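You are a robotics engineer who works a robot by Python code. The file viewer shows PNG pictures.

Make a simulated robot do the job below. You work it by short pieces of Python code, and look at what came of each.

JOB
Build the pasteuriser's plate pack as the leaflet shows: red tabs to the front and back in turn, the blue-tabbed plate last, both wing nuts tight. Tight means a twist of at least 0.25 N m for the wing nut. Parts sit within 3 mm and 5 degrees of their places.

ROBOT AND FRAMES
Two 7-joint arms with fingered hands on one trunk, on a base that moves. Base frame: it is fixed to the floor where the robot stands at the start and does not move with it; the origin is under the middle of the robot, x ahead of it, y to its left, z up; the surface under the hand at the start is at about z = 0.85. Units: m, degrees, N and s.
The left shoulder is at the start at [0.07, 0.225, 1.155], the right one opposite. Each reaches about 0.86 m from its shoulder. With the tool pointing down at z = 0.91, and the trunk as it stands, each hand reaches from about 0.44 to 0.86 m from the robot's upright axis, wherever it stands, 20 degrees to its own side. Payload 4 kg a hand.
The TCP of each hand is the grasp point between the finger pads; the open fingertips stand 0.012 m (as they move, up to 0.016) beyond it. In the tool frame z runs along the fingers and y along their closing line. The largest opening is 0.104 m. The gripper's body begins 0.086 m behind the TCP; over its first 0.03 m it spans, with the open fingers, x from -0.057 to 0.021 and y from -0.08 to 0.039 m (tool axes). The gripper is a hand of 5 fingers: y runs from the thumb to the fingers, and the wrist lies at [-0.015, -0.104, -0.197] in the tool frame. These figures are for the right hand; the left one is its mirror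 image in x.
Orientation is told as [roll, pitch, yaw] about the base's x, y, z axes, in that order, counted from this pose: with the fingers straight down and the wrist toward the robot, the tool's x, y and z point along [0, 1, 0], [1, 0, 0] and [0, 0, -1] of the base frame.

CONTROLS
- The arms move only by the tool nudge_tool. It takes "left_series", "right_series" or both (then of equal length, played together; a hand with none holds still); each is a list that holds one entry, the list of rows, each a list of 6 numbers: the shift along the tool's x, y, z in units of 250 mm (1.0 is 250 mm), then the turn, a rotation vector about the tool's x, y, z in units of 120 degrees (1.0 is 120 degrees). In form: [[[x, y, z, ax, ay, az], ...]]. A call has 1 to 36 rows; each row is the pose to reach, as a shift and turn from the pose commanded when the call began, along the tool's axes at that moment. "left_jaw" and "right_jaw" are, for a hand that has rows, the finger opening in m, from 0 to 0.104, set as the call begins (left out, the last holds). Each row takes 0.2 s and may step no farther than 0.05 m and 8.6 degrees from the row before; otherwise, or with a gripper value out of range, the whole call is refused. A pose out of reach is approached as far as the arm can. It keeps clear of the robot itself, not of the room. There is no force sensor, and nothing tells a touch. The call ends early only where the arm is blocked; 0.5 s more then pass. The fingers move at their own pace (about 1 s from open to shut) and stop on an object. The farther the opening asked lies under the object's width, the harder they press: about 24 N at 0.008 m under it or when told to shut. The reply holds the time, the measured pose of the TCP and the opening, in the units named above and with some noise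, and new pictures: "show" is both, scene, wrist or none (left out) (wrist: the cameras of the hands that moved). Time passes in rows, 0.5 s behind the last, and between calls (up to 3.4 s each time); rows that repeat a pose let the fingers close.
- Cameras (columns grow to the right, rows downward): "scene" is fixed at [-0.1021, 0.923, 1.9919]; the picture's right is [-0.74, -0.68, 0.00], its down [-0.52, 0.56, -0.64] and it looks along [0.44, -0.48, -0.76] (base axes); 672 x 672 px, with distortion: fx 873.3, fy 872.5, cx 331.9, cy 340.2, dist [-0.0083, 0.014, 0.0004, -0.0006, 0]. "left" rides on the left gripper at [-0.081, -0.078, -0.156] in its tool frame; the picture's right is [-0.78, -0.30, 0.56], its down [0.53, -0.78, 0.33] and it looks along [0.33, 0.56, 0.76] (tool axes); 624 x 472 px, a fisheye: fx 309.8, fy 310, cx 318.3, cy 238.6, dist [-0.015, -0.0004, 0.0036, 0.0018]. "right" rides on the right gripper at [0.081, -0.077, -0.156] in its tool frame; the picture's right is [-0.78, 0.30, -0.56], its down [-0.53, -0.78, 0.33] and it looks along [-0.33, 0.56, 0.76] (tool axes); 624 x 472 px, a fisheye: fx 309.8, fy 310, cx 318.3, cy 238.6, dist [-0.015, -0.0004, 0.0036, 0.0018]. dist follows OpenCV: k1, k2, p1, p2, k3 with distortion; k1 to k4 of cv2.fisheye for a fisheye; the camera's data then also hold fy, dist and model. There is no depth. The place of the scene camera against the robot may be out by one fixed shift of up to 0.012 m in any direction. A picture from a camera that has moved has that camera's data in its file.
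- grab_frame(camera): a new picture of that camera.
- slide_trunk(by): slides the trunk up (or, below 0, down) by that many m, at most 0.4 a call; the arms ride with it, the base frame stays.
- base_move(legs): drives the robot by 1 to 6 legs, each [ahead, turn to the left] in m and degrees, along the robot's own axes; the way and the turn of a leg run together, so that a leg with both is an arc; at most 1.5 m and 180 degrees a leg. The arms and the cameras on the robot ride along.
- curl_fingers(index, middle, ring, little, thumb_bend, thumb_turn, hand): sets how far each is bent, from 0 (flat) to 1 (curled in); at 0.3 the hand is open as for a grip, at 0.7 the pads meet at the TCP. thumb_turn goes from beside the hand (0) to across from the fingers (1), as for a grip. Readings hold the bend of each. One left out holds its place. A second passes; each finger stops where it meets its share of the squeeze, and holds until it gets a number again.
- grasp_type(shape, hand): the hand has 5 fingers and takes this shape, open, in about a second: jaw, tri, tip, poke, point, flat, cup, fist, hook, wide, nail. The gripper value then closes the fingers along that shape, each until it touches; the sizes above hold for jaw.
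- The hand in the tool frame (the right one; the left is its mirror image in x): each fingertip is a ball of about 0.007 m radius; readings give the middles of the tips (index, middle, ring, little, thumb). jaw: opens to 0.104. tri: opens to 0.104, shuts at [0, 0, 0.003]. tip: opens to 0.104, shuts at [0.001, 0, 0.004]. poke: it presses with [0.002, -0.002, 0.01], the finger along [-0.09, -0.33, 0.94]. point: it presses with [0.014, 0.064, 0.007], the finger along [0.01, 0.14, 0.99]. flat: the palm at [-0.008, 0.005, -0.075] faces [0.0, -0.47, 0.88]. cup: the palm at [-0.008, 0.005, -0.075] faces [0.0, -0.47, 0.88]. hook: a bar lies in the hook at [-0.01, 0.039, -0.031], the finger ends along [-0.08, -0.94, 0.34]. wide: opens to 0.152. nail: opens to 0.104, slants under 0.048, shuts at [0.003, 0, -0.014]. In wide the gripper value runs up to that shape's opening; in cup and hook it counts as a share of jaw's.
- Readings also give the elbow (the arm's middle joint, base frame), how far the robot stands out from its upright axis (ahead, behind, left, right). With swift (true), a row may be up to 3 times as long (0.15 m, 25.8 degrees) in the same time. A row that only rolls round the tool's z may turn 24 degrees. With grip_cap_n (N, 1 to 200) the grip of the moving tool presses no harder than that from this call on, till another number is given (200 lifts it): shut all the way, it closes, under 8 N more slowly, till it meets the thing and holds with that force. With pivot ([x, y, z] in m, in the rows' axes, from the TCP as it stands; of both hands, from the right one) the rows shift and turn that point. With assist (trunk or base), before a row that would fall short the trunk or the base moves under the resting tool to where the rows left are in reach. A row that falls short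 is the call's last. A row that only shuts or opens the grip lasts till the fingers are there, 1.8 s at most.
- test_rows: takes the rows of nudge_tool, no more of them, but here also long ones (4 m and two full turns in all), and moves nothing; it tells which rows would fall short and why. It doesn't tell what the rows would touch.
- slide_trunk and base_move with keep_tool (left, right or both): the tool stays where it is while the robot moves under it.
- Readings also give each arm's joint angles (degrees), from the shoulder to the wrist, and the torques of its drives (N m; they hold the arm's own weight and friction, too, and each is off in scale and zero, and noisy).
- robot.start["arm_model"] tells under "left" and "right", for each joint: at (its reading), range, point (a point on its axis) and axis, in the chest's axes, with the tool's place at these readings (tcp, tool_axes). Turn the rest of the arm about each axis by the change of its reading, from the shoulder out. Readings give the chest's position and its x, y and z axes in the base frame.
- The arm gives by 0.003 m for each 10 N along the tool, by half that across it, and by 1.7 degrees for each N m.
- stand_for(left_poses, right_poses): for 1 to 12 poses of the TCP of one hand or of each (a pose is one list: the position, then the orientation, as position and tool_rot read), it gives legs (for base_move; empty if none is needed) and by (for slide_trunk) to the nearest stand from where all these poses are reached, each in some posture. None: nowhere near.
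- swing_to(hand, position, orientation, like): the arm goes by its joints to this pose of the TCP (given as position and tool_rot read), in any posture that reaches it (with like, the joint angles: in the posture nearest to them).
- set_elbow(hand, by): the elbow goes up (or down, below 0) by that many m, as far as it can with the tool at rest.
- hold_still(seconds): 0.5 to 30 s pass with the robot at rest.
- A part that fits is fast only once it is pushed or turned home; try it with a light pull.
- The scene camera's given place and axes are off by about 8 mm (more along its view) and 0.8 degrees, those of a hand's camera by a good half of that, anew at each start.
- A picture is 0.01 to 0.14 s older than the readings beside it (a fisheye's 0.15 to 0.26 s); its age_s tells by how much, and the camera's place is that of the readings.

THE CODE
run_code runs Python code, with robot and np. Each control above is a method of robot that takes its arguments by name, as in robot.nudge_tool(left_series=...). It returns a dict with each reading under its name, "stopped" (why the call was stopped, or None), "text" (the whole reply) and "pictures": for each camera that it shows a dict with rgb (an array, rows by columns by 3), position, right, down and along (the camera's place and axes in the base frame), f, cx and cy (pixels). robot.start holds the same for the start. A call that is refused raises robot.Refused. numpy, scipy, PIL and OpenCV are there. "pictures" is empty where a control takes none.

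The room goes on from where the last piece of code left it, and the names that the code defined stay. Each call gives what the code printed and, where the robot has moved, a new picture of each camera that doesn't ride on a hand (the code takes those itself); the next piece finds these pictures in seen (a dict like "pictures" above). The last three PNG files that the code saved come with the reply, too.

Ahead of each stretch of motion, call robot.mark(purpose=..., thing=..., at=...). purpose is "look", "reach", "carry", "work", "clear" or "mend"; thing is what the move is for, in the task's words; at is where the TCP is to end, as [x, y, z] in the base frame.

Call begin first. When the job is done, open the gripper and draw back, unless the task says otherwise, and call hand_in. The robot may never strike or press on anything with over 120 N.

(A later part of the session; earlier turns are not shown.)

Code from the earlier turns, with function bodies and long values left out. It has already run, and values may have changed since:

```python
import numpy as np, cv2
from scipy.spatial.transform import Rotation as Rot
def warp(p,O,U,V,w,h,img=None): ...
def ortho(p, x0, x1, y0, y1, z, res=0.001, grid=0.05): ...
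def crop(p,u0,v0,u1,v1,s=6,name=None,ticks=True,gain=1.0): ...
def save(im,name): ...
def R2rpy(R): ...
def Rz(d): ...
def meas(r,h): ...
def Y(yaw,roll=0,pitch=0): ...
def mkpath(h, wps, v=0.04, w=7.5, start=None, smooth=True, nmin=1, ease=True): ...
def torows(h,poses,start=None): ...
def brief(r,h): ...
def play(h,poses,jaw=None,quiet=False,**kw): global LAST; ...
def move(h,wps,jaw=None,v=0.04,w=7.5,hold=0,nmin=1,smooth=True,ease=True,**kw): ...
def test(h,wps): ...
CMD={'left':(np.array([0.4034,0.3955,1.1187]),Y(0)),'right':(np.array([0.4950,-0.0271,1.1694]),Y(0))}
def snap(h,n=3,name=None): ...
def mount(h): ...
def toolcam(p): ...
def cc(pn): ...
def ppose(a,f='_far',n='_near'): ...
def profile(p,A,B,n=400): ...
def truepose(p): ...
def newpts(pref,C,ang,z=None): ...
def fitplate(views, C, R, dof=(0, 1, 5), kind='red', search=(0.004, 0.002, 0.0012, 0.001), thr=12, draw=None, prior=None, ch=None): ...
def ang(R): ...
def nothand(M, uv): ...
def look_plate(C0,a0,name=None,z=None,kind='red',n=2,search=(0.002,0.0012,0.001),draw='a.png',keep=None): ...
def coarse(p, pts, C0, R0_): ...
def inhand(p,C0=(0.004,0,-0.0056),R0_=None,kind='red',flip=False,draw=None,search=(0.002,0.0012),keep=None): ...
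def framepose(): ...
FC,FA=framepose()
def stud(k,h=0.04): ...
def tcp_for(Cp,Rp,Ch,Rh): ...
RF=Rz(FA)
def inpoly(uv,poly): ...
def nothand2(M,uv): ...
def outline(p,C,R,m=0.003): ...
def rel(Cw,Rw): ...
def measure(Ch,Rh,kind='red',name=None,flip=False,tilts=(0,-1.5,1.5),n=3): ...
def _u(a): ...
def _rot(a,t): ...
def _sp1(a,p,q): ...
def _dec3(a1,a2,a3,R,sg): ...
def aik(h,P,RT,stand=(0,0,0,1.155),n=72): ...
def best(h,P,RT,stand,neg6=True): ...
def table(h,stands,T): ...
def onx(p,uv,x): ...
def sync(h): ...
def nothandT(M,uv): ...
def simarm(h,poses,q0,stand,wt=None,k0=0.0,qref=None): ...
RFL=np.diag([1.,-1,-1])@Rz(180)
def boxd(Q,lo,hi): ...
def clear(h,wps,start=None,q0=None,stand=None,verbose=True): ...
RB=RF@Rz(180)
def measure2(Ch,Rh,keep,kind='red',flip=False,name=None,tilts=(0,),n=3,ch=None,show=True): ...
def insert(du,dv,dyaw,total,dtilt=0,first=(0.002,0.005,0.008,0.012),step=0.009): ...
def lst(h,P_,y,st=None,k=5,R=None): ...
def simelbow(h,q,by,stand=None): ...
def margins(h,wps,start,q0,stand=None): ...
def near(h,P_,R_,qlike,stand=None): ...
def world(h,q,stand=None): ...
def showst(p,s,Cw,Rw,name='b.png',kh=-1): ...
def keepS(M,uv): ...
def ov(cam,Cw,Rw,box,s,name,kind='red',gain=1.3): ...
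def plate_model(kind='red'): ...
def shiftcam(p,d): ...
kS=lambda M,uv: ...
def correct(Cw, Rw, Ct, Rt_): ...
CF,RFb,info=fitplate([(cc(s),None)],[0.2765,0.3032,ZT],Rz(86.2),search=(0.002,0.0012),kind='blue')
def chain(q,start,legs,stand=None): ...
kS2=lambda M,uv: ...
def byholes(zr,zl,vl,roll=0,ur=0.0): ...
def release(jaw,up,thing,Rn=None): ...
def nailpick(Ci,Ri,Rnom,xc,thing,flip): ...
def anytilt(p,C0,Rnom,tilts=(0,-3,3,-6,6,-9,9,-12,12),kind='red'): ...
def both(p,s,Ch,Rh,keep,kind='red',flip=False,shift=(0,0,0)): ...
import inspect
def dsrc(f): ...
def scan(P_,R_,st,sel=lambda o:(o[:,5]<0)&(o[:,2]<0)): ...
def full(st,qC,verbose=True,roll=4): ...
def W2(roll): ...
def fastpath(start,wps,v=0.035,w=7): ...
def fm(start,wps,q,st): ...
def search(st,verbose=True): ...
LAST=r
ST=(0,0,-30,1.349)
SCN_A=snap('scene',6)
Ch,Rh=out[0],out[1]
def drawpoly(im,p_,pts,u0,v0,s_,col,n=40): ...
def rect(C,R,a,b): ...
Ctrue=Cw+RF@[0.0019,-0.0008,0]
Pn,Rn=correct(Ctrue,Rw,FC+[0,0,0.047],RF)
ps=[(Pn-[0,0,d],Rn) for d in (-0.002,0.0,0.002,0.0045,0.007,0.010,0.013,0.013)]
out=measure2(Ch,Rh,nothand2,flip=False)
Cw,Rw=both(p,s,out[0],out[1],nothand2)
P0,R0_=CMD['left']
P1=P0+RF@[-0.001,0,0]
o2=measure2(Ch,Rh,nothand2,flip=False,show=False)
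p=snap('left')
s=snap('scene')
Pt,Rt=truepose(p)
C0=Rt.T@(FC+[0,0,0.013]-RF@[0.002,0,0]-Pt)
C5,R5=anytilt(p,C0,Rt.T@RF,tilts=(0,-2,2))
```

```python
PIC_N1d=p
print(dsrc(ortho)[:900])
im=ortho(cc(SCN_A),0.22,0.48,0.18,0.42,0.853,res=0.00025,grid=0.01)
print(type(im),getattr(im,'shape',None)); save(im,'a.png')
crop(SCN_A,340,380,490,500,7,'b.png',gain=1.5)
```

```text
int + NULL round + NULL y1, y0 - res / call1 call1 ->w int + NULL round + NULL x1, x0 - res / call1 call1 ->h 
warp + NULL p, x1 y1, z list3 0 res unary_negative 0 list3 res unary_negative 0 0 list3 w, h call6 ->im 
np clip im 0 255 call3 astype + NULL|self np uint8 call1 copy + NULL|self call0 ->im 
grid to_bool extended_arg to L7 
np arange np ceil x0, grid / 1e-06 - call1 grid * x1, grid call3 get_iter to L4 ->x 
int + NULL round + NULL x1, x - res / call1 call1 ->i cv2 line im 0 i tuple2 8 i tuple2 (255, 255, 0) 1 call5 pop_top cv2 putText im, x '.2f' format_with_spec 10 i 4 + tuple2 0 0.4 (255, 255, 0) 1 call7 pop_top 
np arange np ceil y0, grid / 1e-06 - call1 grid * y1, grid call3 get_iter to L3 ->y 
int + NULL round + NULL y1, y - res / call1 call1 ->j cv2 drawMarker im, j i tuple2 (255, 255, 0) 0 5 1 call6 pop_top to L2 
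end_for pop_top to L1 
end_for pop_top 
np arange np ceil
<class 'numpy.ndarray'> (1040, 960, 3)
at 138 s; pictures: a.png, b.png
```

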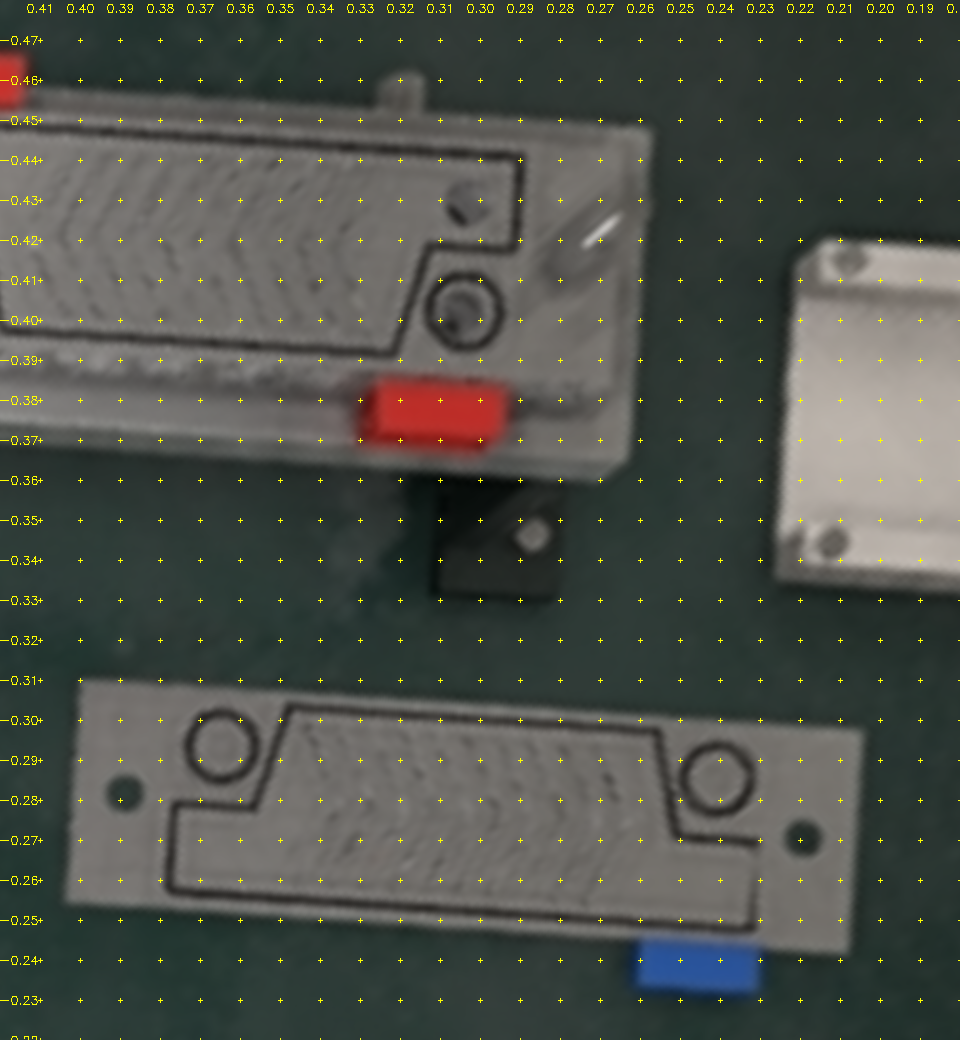

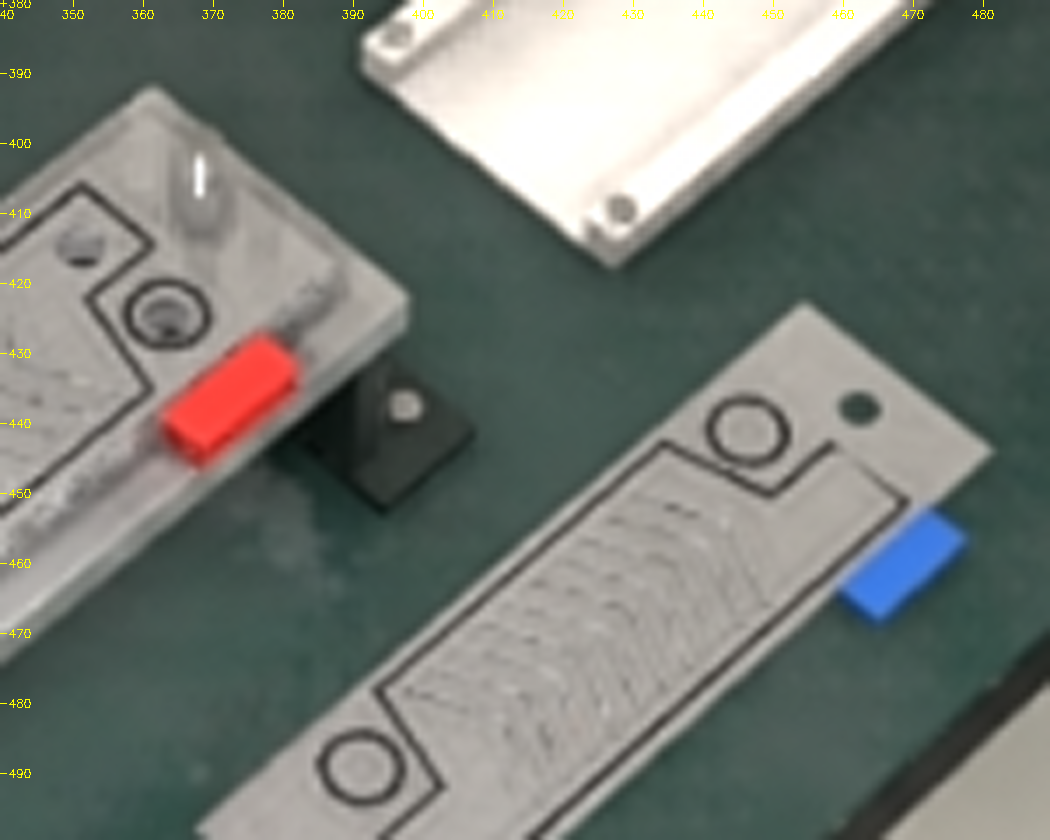

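```python
tc=toolcam(PIC_N1d)
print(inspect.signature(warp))
def toolplane(tc,x,res=0.0002,y0=-0.11,y1=0.08,z0=-0.13,z1=0.02):
    w=int((y1-y0)/res);h=int((z1-z0)/res)
    im=warp(tc,[x,y0,z0],[0,res,0],[0,0,res],w,h)
    im=np.clip(im*1.6,0,255).astype(np.uint8).copy()
    for y in np.arange(y0,y1,0.01):
        cv2.putText(im,'%d'%round(y*1000),(int((y-y0)/res),10),0,0.35,(255,255,0),1)
        for z in np.arange(z0,z1,0.01): cv2.drawMarker(im,(int((y-y0)/res),int((z-z0)/res)),(255,255,0),0,4,1)
    for z in np.arange(z0,z1,0.01): cv2.putText(im,'%d'%round(z*1000),(2,int((z-z0)/res)),0,0.35,(255,255,0),1)
    return im
save(toolplane(tc,0.0),'a.png')
```

```text
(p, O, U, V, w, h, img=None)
at 138 s; pictures: a.png
```

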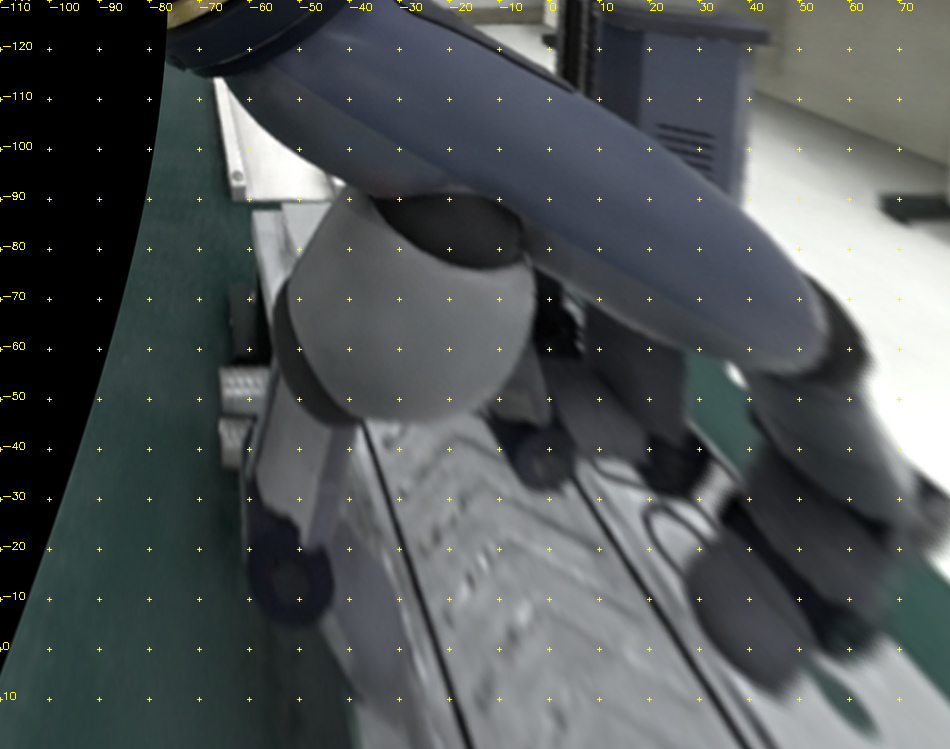

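```python
P0,R0_=CMD['left']
Ph=np.array([CF[0]-0.001,CF[1]-0.001,0.866]); yF=-183.8
w3=[(P0+[0,0,0.014],R0_),(P0+[-0.012,-0.008,0.036],Y(yF,-2)),([0.315,0.34,0.958],Y(yF)),([0.268,0.305,0.925],Y(yF)),([0.269,0.302,0.89],Y(yF)),(Ph,Y(yF))]
t=test('left',w3+[(Ph-[0,0,0.025],Y(yF))]); print(t[:100]); clear('left',w3)
ps=mkpath('left',w3,0.03,6); print(np.round([a[0] for a in ps],3))
if t.startswith('every'):
    robot.mark(purpose='reach',thing='blue-tabbed plate',at=[float(CF[0]),float(CF[1]),0.846])
    r=move('left',w3,jaw=None,v=0.03,w=6,hold=2)
    p=snap('left')
    Pt,Rt=truepose(p)
    C0=Rt.T@(CF-Pt); R0n=Rt.T@RFb
    print(C0,R0n.round(3))
    Ci,Ri,info=fitplate([(toolcam(p),nothand2)],C0,R0n,dof=(0,1,5),kind='blue',search=(0.005,0.003,0.0015,0.001),thr=8,draw='a.png')
    print(Ci,info); print('world',Pt+Rt@Ci, R2rpy(Rt@Ri))
    save(p['rgb'],'b.png')
```

```text
every row is in reach
left fingertips at the last pose, as now bent (base frame): [[0.239, 0.305, 0.
clear {'frame': np.float64(0.055), 'bench': np.float64(0.148), 'leaflet': np.float64(0.295)} margin 2.5 joint 1 min q4 102 end q [ -53.   50.   13.  116.   68.  -95. -145.] elbow [0.17  0.459 1.208]
[[0.388 0.404 0.938]
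 [0.373 0.394 0.958]
 [0.351 0.373 0.958]
 [0.33  0.353 0.958]
 [0.307 0.334 0.957]
 [0.284 0.318 0.946]
 [0.268 0.305 0.926]
 [0.269 0.302 0.896]
 [0.272 0.302 0.876]
 [0.276 0.302 0.866]]
left t 140.1 pos [0.275  0.3013 0.8668] rot [-0.1, 0.2, 176.2] err mm [-0.6 -1.   0.8] deg [ 0.09 -0.21  0.  ] gap 0.06 stopped None
   q [-52.2, 49.7, 13.5, 116.6, 67.0, -95.4, -144.6] tq [-3.2, 8.43, 5.89, 6.09, 0.45, -0.65, -0.14] elbow [0.1686, 0.4584, 1.205]
   bend [0.51, 0.93, 0.95, 0.96, 0.38, 1.0] tips [[0.0004, 0.0362, -0.0049], [0.009, -0.0037, -0.0484], [0.0252, -0.007, -0.056], [0.0362, -0.0091, -0.0624], [0.0002, -0.0378, -0.0062]]
[-0.00186955 -0.00040039  0.015308  ] [[-1.    -0.003 -0.002]
 [-0.003  1.    -0.   ]
 [ 0.002 -0.    -1.   ]]
[-0.00072396 -0.00127314  0.015308  ] {'n': 182, 'med': 0.09, 'sd': array([0.02, 0.01, 0.28]), 'bias': array([ 0.2 , -0.12,  0.  , -0.03])}
world [0.27738289 0.30212304 0.85159433] [-1.79999974e+02  2.84560097e-04  1.76307037e+02]
at 140 s; pictures: scene, a.png, b.png
```

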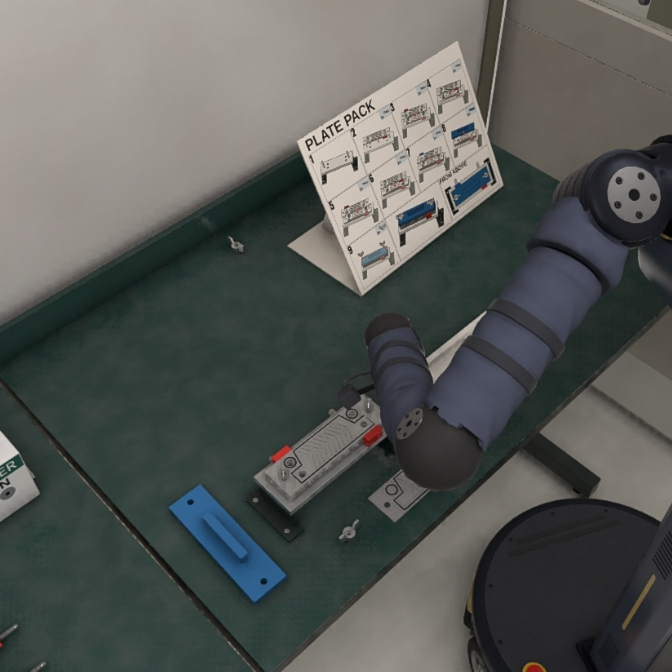

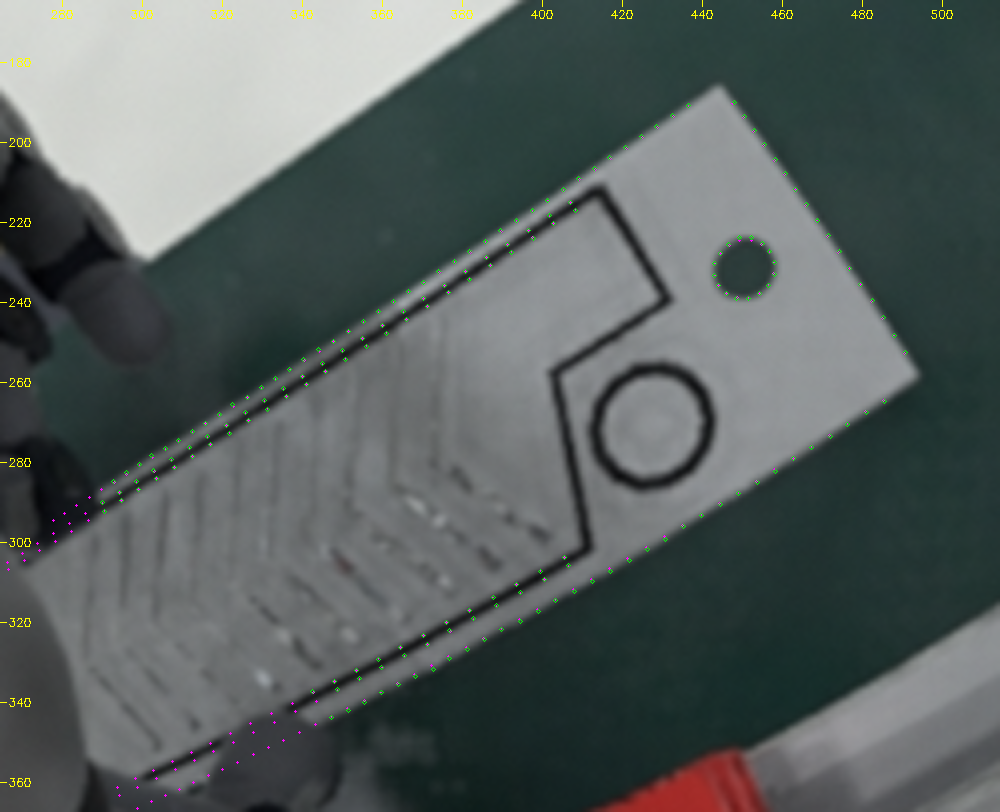

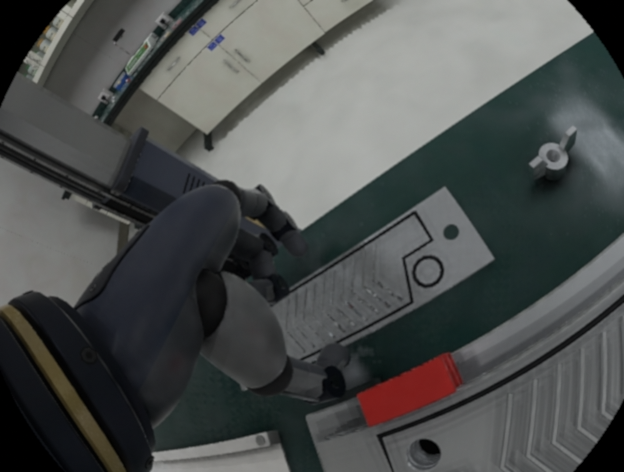

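```python
PIC_N1e=snap('left',8)
G,Rg=nailpick(Ci,Ri,RFL,0.003,'blue-tabbed plate',True)
p=snap('left'); PIC_N1f=p
out=anytilt(p,np.array([0.003,0,-0.004]),RFL,kind='blue')
Ch,Rh=out
Pe,Re=tcp_for(FC+[0,0,0.053],RB,Ch,Rh); print(Pe,R2rpy(Re))
P0,R0_=CMD['left']
print(dsrc(torows))
```

```text
left t 142.4 pos [0.2775 0.3051 0.8458] rot [-0.1, 0.2, 176.5] err mm [ 0.4 -0.9  4.2] deg [ 0.09 -0.21  0.37] gap 0.0494 stopped None
   q [-49.4, 49.3, 10.0, 112.4, 65.5, -93.4, -146.4] tq [-2.72, 7.13, 4.03, 4.17, 0.18, 0.13, -0.25] elbow [0.1708, 0.4522, 1.1937]
   bend [0.59, 0.97, 0.98, 0.99, 0.38, 1.0] tips [[-0.0008, 0.0315, -0.0133], [0.0091, -0.0037, -0.0531], [0.0249, -0.0064, -0.06], [0.036, -0.0081, -0.0663], [-0.0003, -0.0328, -0.0125]]
left t 144.1 pos [0.2764 0.3043 0.8637] rot [0.0, 0.1, 176.5] err mm [-0.7 -1.7  1. ] deg [-0.01 -0.1   0.37] gap 0.0495 stopped None
   q [-52.4, 50.2, 13.4, 115.6, 67.3, -94.6, -145.2] tq [-2.69, 9.16, 5.47, 5.4, 0.37, -0.83, -0.14] elbow [0.1676, 0.4582, 1.2067]
   bend [0.59, 0.98, 0.99, 1.0, 0.38, 1.0] tips [[-0.0008, 0.0308, -0.0121], [0.0096, -0.0025, -0.0537], [0.0241, -0.0053, -0.0622], [0.0369, -0.0075, -0.067], [0.0005, -0.034, -0.013]]
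in hand [ 2.7  -0.19 -5.03] [-0.94  1.51  0.17] {'n': 152, 'med': 0.1, 'sd': array([0.04, 0.08, 0.15, 2.83, 2.04, 0.78]), 'bias': array([ 0.31,  0.12,  0.  , -0.07])}
[0.38772095 0.39970201 0.95842437] [-1.510958    0.94261368 -3.64128598]

start to L1 start to L2 CMD h binary_subscr unpack_sequence ->P0, Rs 
poses get_iter P R a swap list0 swap get_iter to L6 unpack_sequence ->P, R np r_ Rs T P, P0 - @ 0.25 / np degrees + NULL|self rv + NULL Rs, R call2 call1 120 / tuple2 binary_subscr get_iter a swap list0 swap get_iter to L5 ->a float + NULL a call1 list_append to L4 end_for pop_top swap ->a list_append to L3 end_for pop_top swap ->a ->R ->P return_value 
swap pop_top 
swap ->a reraise 
swap pop_top 
swap ->a ->R ->P reraise
at 144 s; pictures: scene, a.png
```

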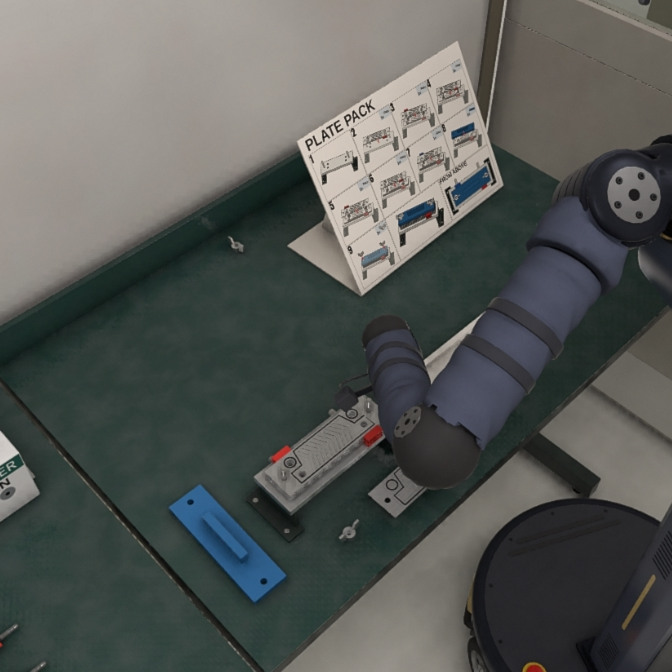

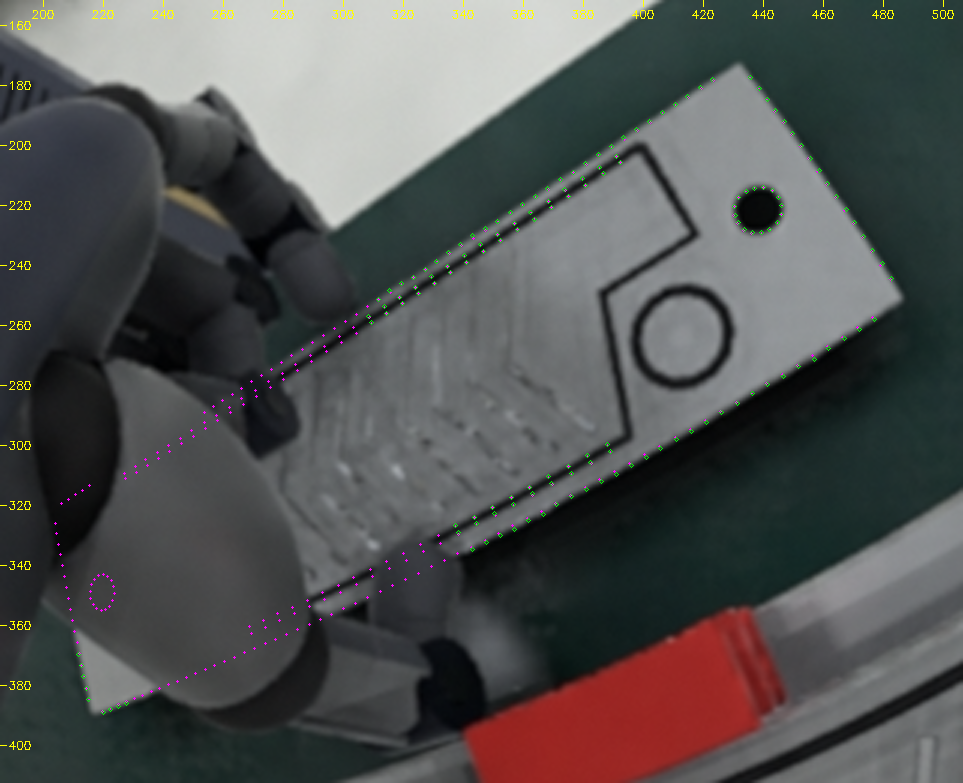

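```python
def torows(h,poses,start=None):
    P0,Rs=start if start is not None else CMD[h]
    rows=[];prev=np.zeros(3)
    for P,R in poses:
        r_=np.degrees(Rot.from_matrix(Rs.T@R).as_rotvec()); n=np.linalg.norm(r_)
        if n>1e-6:
            alt=r_-360*r_/n
            if np.linalg.norm(alt-prev)<np.linalg.norm(r_-prev): r_=alt
        prev=r_
        rows.append([float(a) for a in np.r_[Rs.T@(np.array(P)-P0)/0.25,r_/120]])
    return rows
q0=np.array(LAST['left_joint angles'])
res=[]
for a,ya in [((0.31,0.31),-170),((0.33,0.29),-170),((0.34,0.28),-160)]:
  for b,yb in [((0.36,0.34),-125),((0.39,0.30),-125),((0.41,0.28),-125),((0.43,0.30),-110)]:
    for c,yc in [((0.39,0.38),-60),((0.42,0.34),-60),((0.44,0.37),-50),((0.38,0.33),-60)]:
        w=[(P0+[-0.003,0,0.03],R0_),([0.273,0.305,0.95],Y(-183)),([*a,0.975],Y(ya)),([*b,0.978],Y(yb)),([*c,0.976],Y(yc)),(Pe+[0.003,-0.003,0.008],Rz(-6)@Re),(Pe,Re),(Pe-[0,0,0.035],Re)]
        m=fm((P0,R0_),w,q0,ST); res.append((m[0],m[1],m[2],a,b,c,m[3],w))
res.sort(key=lambda r:-r[0])
for r_ in res[:8]: print(round(r_[0],1),r_[1],round(r_[2],1),r_[3:6],np.round(r_[6]), test('left',r_[7])[:60])
```

```text
1.7 1 6.6 ((0.31, 0.31), (0.36, 0.34), (0.39, 0.38)) [-47.   5.  62. 117.  58. -61. -25.] every row is in reach
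left fingertips at the last pose, as n
1.7 1 6.5 ((0.31, 0.31), (0.36, 0.34), (0.42, 0.34)) [-47.   5.  62. 117.  58. -61. -25.] every row is in reach
left fingertips at the last pose, as n
1.7 1 6.5 ((0.31, 0.31), (0.36, 0.34), (0.44, 0.37)) [-47.   6.  62. 117.  58. -60. -24.] every row is in reach
left fingertips at the last pose, as n
1.7 1 6.5 ((0.31, 0.31), (0.36, 0.34), (0.38, 0.33)) [-46.   5.  63. 117.  58. -61. -25.] every row is in reach
left fingertips at the last pose, as n
1.7 1 6.6 ((0.31, 0.31), (0.39, 0.3), (0.39, 0.38)) [-47.   6.  62. 117.  58. -60. -25.] every row is in reach
left fingertips at the last pose, as n
1.7 1 6.5 ((0.31, 0.31), (0.39, 0.3), (0.42, 0.34)) [-47.   6.  62. 117.  58. -60. -24.] every row is in reach
left fingertips at the last pose, as n
1.7 1 6.5 ((0.31, 0.31), (0.39, 0.3), (0.44, 0.37)) [-48.   6.  62. 117.  58. -60. -24.] every row is in reach
left fingertips at the last pose, as n
1.7 1 6.5 ((0.31, 0.31), (0.39, 0.3), (0.38, 0.33)) [-47.   5.  62. 117.  58. -61. -25.] every row is in reach
left fingertips at the last pose, as n
at 144 s; pictures: scene
```

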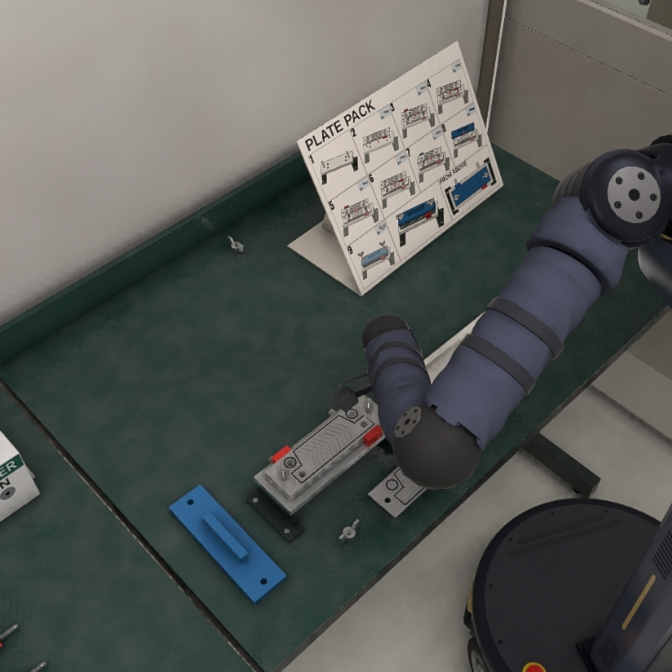

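```python
w4=res[0][7][:-1]
ps=mkpath('left',w4,0.028,6.6); print(len(ps))
robot.mark(purpose='carry',thing='blue-tabbed plate (tab to the back)',at=[float(a) for a in Pe-[0,0,0.035]])
r=move('left',w4,v=0.028,w=6.6,hold=2)
out=measure2(Ch,Rh,nothand2,kind='blue',flip=True,tilts=(0,-3,3))
p=snap('left',2); s=snap('scene',4)
Ch,Rh=out[0],out[1]
Cw,Rw=both(p,s,Ch,Rh,nothand2,kind='blue',flip=True)
```

```text
32
left t 151.0 pos [0.3871 0.3994 0.9584] rot [-1.4, 1.1, -3.6] err mm [-0.6 -0.3 -0. ] deg [0.12 0.15 0.04] gap 0.0501 stopped None
   q [-44.0, 4.9, 68.1, 121.7, 58.4, -69.2, -23.9] tq [-5.27, 7.78, 6.84, 8.08, 0.32, 0.55, -0.17] elbow [0.0046, 0.3111, 1.1081]
   bend [0.58, 1.0, 1.0, 1.0, 0.39, 1.0] tips [[-0.0008, 0.0322, -0.012], [0.0092, -0.0018, -0.059], [0.0255, -0.0038, -0.0649], [0.0378, -0.0064, -0.0719], [-0.0012, -0.0323, -0.0129]]
in hand [ 2.07  1.09 -4.18] change [-0.63  1.28  0.84] [ 1.09  1.57 -1.7 ] {'n': 131, 'med': 0.11, 'sd': array([0.05, 0.08, 0.15, 2.78, 2.31, 0.9 ]), 'bias': array([ 0.26, -0.18,  0.  , -0.01])}
by picture: right hole-tip [ 0.24 -2.76  7.82] left hole-tip [ 0.09  2.07 12.97] rot [ 1.12 -1.72  1.64]
by reading: right hole-tip [-0.93 -3.15  7.57] left hole-tip [-1.07  1.79 12.68] rot [ 1.3  -1.7   1.69]
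mean      : right hole-tip [-0.34 -2.96  7.69] left hole-tip [-0.49  1.93 12.82] rot [ 1.21 -1.71  1.67]
by scene  : right hole-tip [-1.13 -4.61  7.69] left hole-tip [-1.28  0.27 12.82] rot [ 1.21 -1.71  1.67] 33 0.1
at 151 s; pictures: scene, a.png, b.png
```

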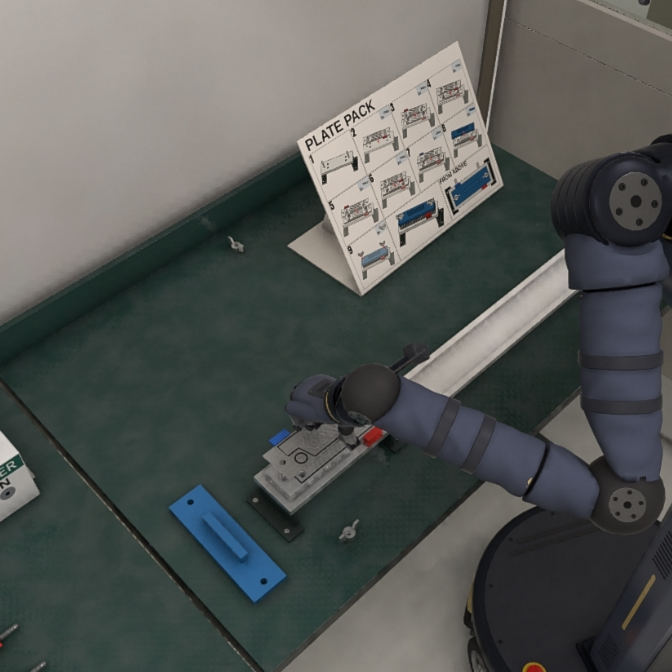

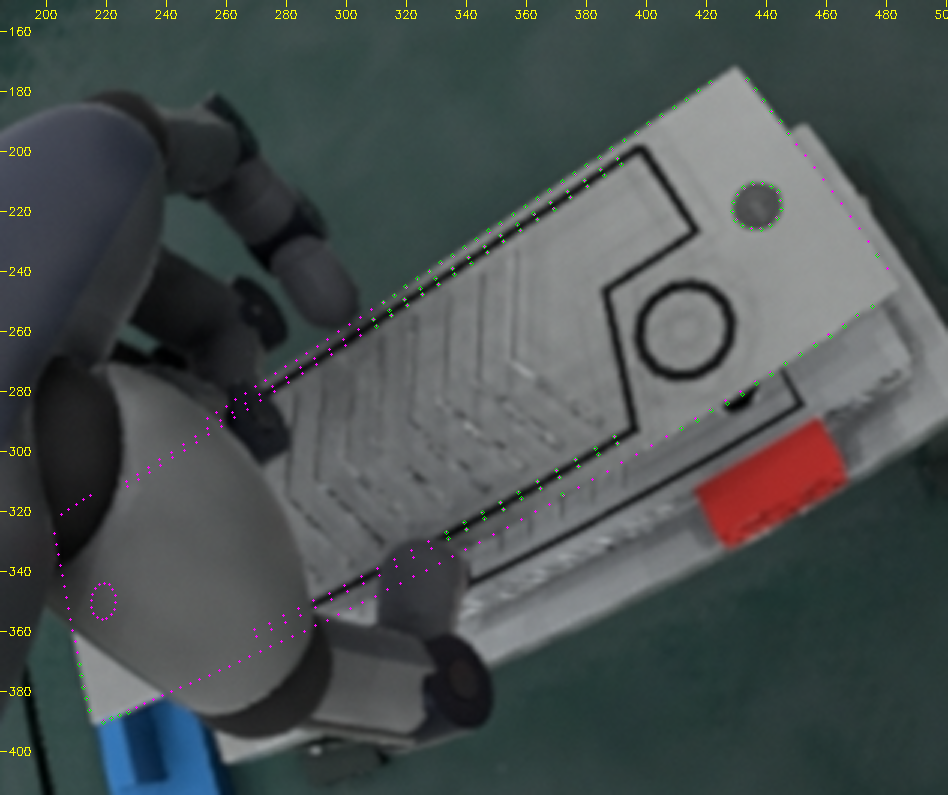

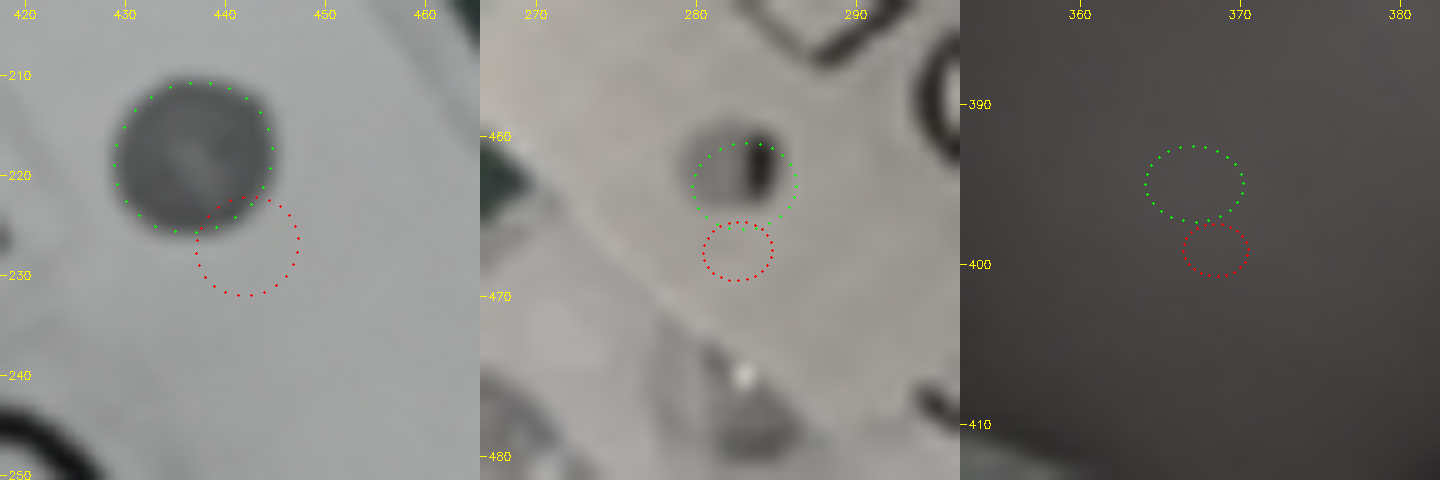

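```python
Pt,Rt=truepose(p); P2,R2=meas(LAST,'left')
Pm=(Pt+P2+CMD['left'][0])/3; Rm=Rot.from_matrix(np.array([Rt,R2,CMD['left'][1]])).mean().as_matrix()
def worldcam(p,P,R):
    t=dict(toolcam(p)); 
    t['position']=P+R@np.array(t['position'])
    for k in ('right','down','along'): t[k]=R@np.array(t[k])
    return t
wc=worldcam(p,Pm,Rm)
print({k:(np.round(v,4) if k in('position','right','down','along') else type(v)) for k,v in wc.items()}); print(cc(p)['position'])
print(dsrc(nothand2)); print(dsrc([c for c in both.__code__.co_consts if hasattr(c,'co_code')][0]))
```

```text
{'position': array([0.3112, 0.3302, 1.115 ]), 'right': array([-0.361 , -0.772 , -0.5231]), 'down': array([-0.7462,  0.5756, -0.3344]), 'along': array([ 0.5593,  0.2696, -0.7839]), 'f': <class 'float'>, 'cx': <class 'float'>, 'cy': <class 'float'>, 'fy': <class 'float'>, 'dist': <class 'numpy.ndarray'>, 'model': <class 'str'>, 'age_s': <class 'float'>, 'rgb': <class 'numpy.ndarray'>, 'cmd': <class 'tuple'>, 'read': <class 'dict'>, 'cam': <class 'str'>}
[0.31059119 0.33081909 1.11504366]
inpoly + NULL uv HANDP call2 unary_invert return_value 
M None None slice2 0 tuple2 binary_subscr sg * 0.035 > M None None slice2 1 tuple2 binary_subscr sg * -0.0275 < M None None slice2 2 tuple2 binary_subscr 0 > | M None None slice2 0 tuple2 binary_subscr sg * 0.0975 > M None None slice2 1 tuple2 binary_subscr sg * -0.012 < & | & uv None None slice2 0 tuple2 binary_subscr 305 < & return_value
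at 151 s; pictures: none, as the robot has not moved
```

```python
def joint(p,s,Ch,Rh,kind,flip,name=None):
    Pt,Rt=truepose(p); P2,R2=meas(LAST,'left')
    Pm=(Pt+P2+CMD['left'][0])/3; Rm=Rot.from_matrix(np.array([Rt,R2,CMD['left'][1]])).mean().as_matrix()
    wc=worldcam(p,Pm,Rm); sg=-1 if flip else 1
    ks=lambda M,uv: (M[:,0]*sg>0.035)&((M[:,1]*sg<-0.0275)|(M[:,2]>0)|((M[:,0]*sg>0.0975)&(M[:,1]*sg<-0.012)))&(uv[:,0]<305)
    C,R,info=fitplate([(wc,nothand2),(cc(s),ks)],Pm+Rm@Ch,Rm@Rh,dof=range(6),search=(0.0025,0.0015,0.001),thr=6,kind=kind,draw=name)
    print('joint     :',rel(C,R@(Rz(180) if flip else np.eye(3))),info['n'],info['med'])
    return C,R
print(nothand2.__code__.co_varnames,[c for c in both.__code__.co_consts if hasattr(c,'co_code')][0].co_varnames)
try:
    Cj,Rj=joint(p,s,Ch,Rh,'blue',True,'a.png')
except Exception as e:
    import traceback; traceback.print_exc()
s2=crop(s,250,415,330,500,12,gain=1.4)
save(s2,'b.png')
```

```text
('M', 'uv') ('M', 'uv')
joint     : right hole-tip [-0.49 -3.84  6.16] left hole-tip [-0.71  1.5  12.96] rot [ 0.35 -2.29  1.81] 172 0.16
at 151 s; pictures: a.png, b.png
```

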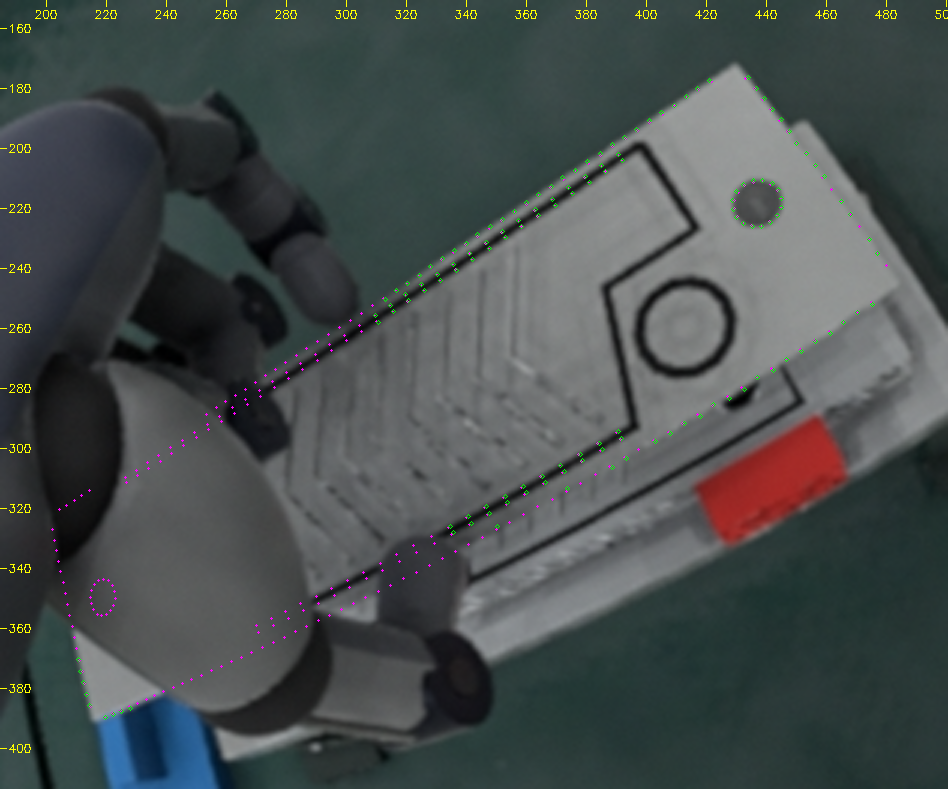

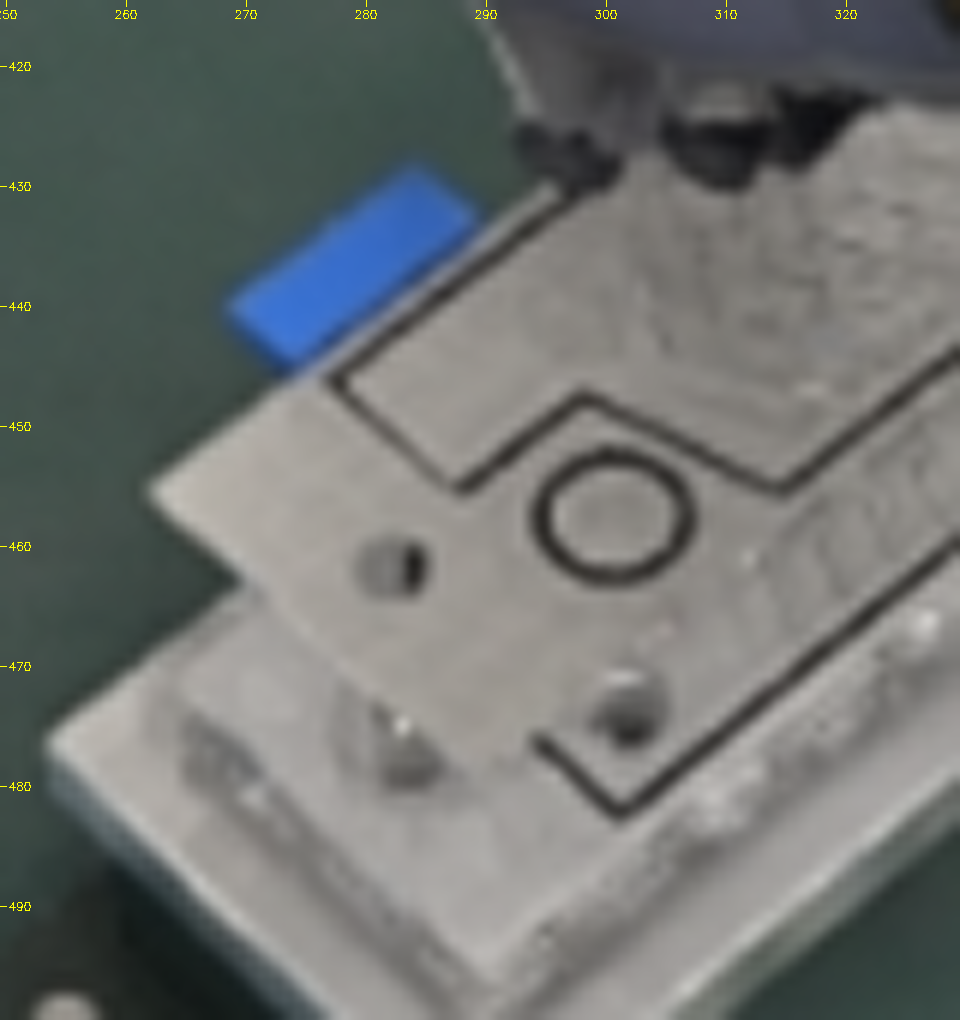

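```python
Rw2=Rot.from_matrix(np.array([Rw,Rj])).mean().as_matrix(); Rw2=Rz(-0.28)@Rw2
Cw2=FC+RF@[-0.0006,-0.0011,0]+[0,0,0.042+0.0101]
print(rel(Cw2,Rw2@Rz(180)))
Pn,Rn=correct(Cw2,Rw2,FC+[0,0,0.047],RB)
P0,R0_=CMD['left']
r=play('left',[(Pn+[0,0,0.002],Rn),(Pn,Rn),(Pn,Rn)])
out=measure2(Ch,Rh,nothand2,kind='blue',flip=True)
p=snap('left',2); s=snap('scene',4)
Ch,Rh=out[0],out[1]
Cw,Rw=both(p,s,Ch,Rh,nothand2,kind='blue',flip=True)
Cj,Rj=joint(p,s,Ch,Rh,'blue',True)
```

```text
right hole-tip [-0.52 -3.24  7.12] left hole-tip [-0.68  1.04 13.08] rot [ 0.77 -2.    1.46]
left t 152.1 pos [0.3875 0.4004 0.9535] rot [-3.4, 0.2, -5.0] err mm [0.8 0.1 0.1] deg [0.11 0.04 0.12] gap 0.0501 stopped None
   q [-44.1, 4.9, 68.5, 119.4, 62.4, -68.5, -27.1] tq [-5.03, 7.44, 6.9, 7.58, 0.35, 0.7, -0.16] elbow [0.006, 0.3125, 1.1085]
   bend [0.58, 1.0, 1.0, 1.0, 0.39, 1.0] tips [[-0.0008, 0.0322, -0.012], [0.0092, -0.0018, -0.059], [0.0255, -0.0038, -0.0649], [0.0378, -0.0064, -0.0719], [-0.001, -0.0316, -0.0131]]
in hand [ 2.81  1.01 -4.04] change [ 0.74 -0.08  0.14] [-0.15  0.52  1.49] {'n': 133, 'med': 0.13, 'sd': array([0.06, 0.11, 0.2 , 3.68, 2.84, 1.06]), 'bias': array([ 0.27, -0.15,  0.  , -0.02])}
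by picture: right hole-tip [1.11 2.91 5.03] left hole-tip [ 1.07 -0.66  5.13] rot [ 0.13 -0.04 -1.2 ]
by reading: right hole-tip [0.89 0.81 4.67] left hole-tip [ 0.85 -2.69  5.29] rot [ 0.18 -0.21 -1.18]
mean      : right hole-tip [1.   1.86 4.85] left hole-tip [ 0.96 -1.68  5.21] rot [ 0.16 -0.12 -1.19]
by scene  : right hole-tip [0.4  1.91 4.85] left hole-tip [ 0.36 -1.63  5.21] rot [ 0.16 -0.12 -1.19] 33 0.02
joint     : right hole-tip [0.87 1.83 4.74] left hole-tip [ 0.84 -1.72  5.24] rot [ 0.03 -0.17 -1.2 ] 170 0.14
at 152 s; pictures: scene, a.png, b.png
```

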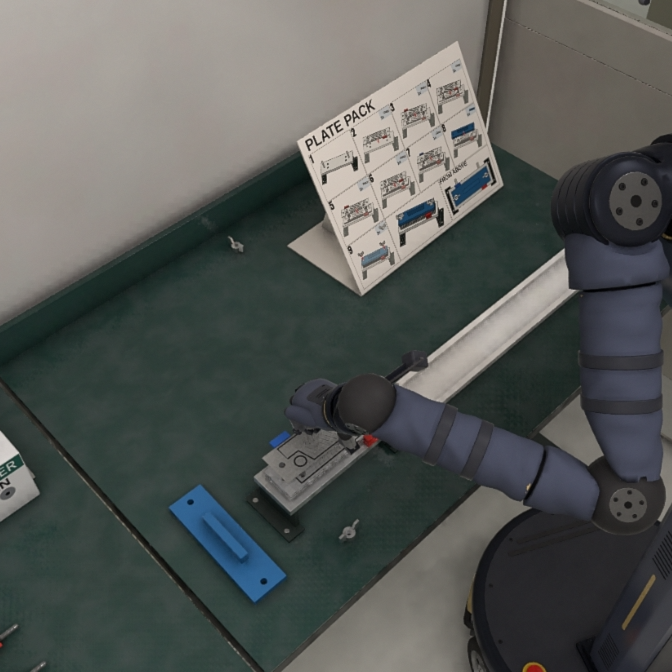

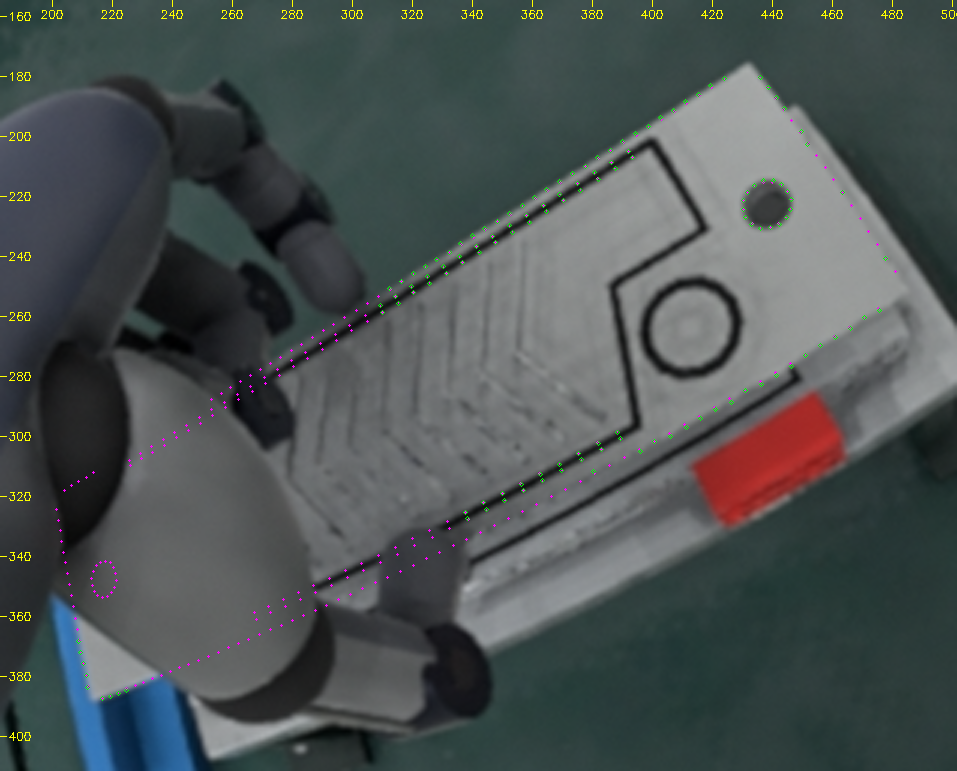

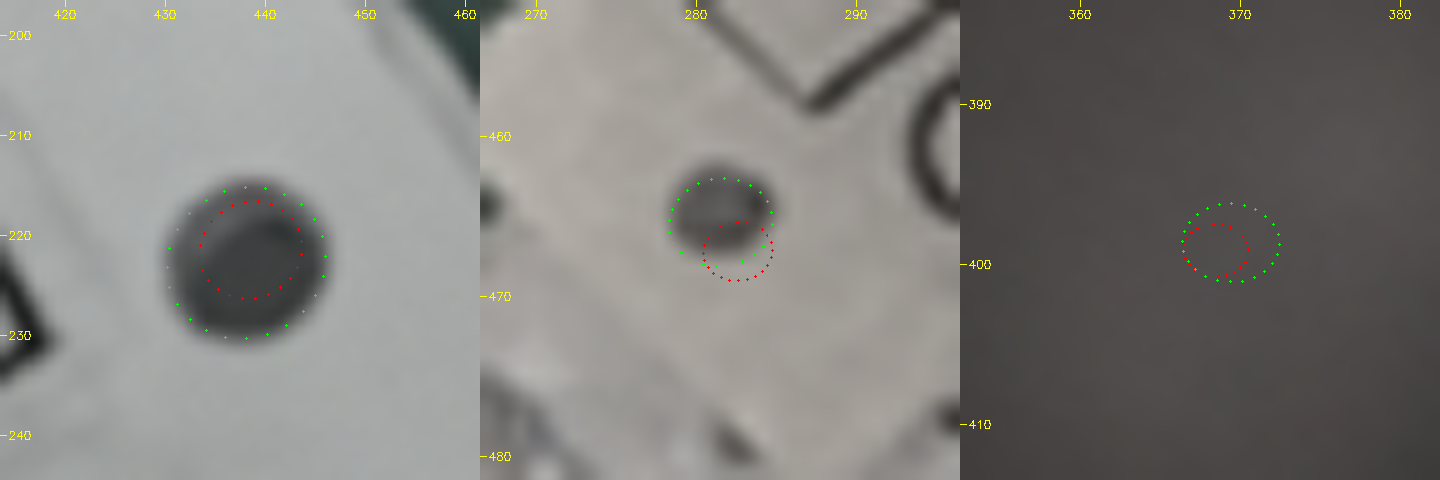

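```python
Cm=(Cw+Cj)/2+RF@[-0.0002,0,0]
Pn,Rn=correct(Cm,Rj,FC+[0,0,0.047],RB)
P0,R0_=CMD['left']
Rhalf=Rot.from_matrix(np.array([R0_,Rn])).mean().as_matrix()
ps=[((P0+Pn)/2,Rhalf),(Pn-[0,0,0.001],Rn)]+[(Pn-[0,0,d],Rn) for d in (0.002,0.0045,0.007,0.010,0.013,0.013)]
r=play('left',ps)
out=measure2(Ch,Rh,nothand2,kind='blue',flip=True,tilts=(0,-3,3))
```

```text
left t 153.7 pos [0.3884 0.3992 0.9417] rot [-3.6, 0.1, -4.0] err mm [ 1.7 -0.3  1.3] deg [ 0.07 -0.02 -0.08] gap 0.0501 stopped None
   q [-43.2, 4.1, 67.3, 118.2, 60.7, -67.0, -27.2] tq [-4.92, 6.64, 6.75, 8.07, 0.37, 0.73, -0.14] elbow [0.0058, 0.3058, 1.1056]
   bend [0.58, 1.0, 1.0, 1.0, 0.39, 1.0] tips [[-0.0008, 0.0322, -0.012], [0.0092, -0.0018, -0.059], [0.0255, -0.0038, -0.0649], [0.0378, -0.0064, -0.0719], [-0.001, -0.0316, -0.0131]]
in hand [ 3.05  1.02 -3.78] change [0.24 0.01 0.25] [-0.29  2.54  0.06] {'n': 146, 'med': 0.13, 'sd': array([0.08, 0.11, 0.2 , 4.08, 3.18, 1.03]), 'bias': array([ 0.34, -0.1 , -0.  , -0.04])}
by picture: right hole-tip [  0.34  -0.96 -12.3 ] left hole-tip [ 0.16 -1.4  -4.63] rot [-0.25 -2.59 -0.16]
by reading: right hole-tip [  0.07  -1.54 -10.88] left hole-tip [-0.1  -2.19 -3.31] rot [-0.22 -2.55 -0.22]
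at 154 s; pictures: scene, a.png, b.png
```

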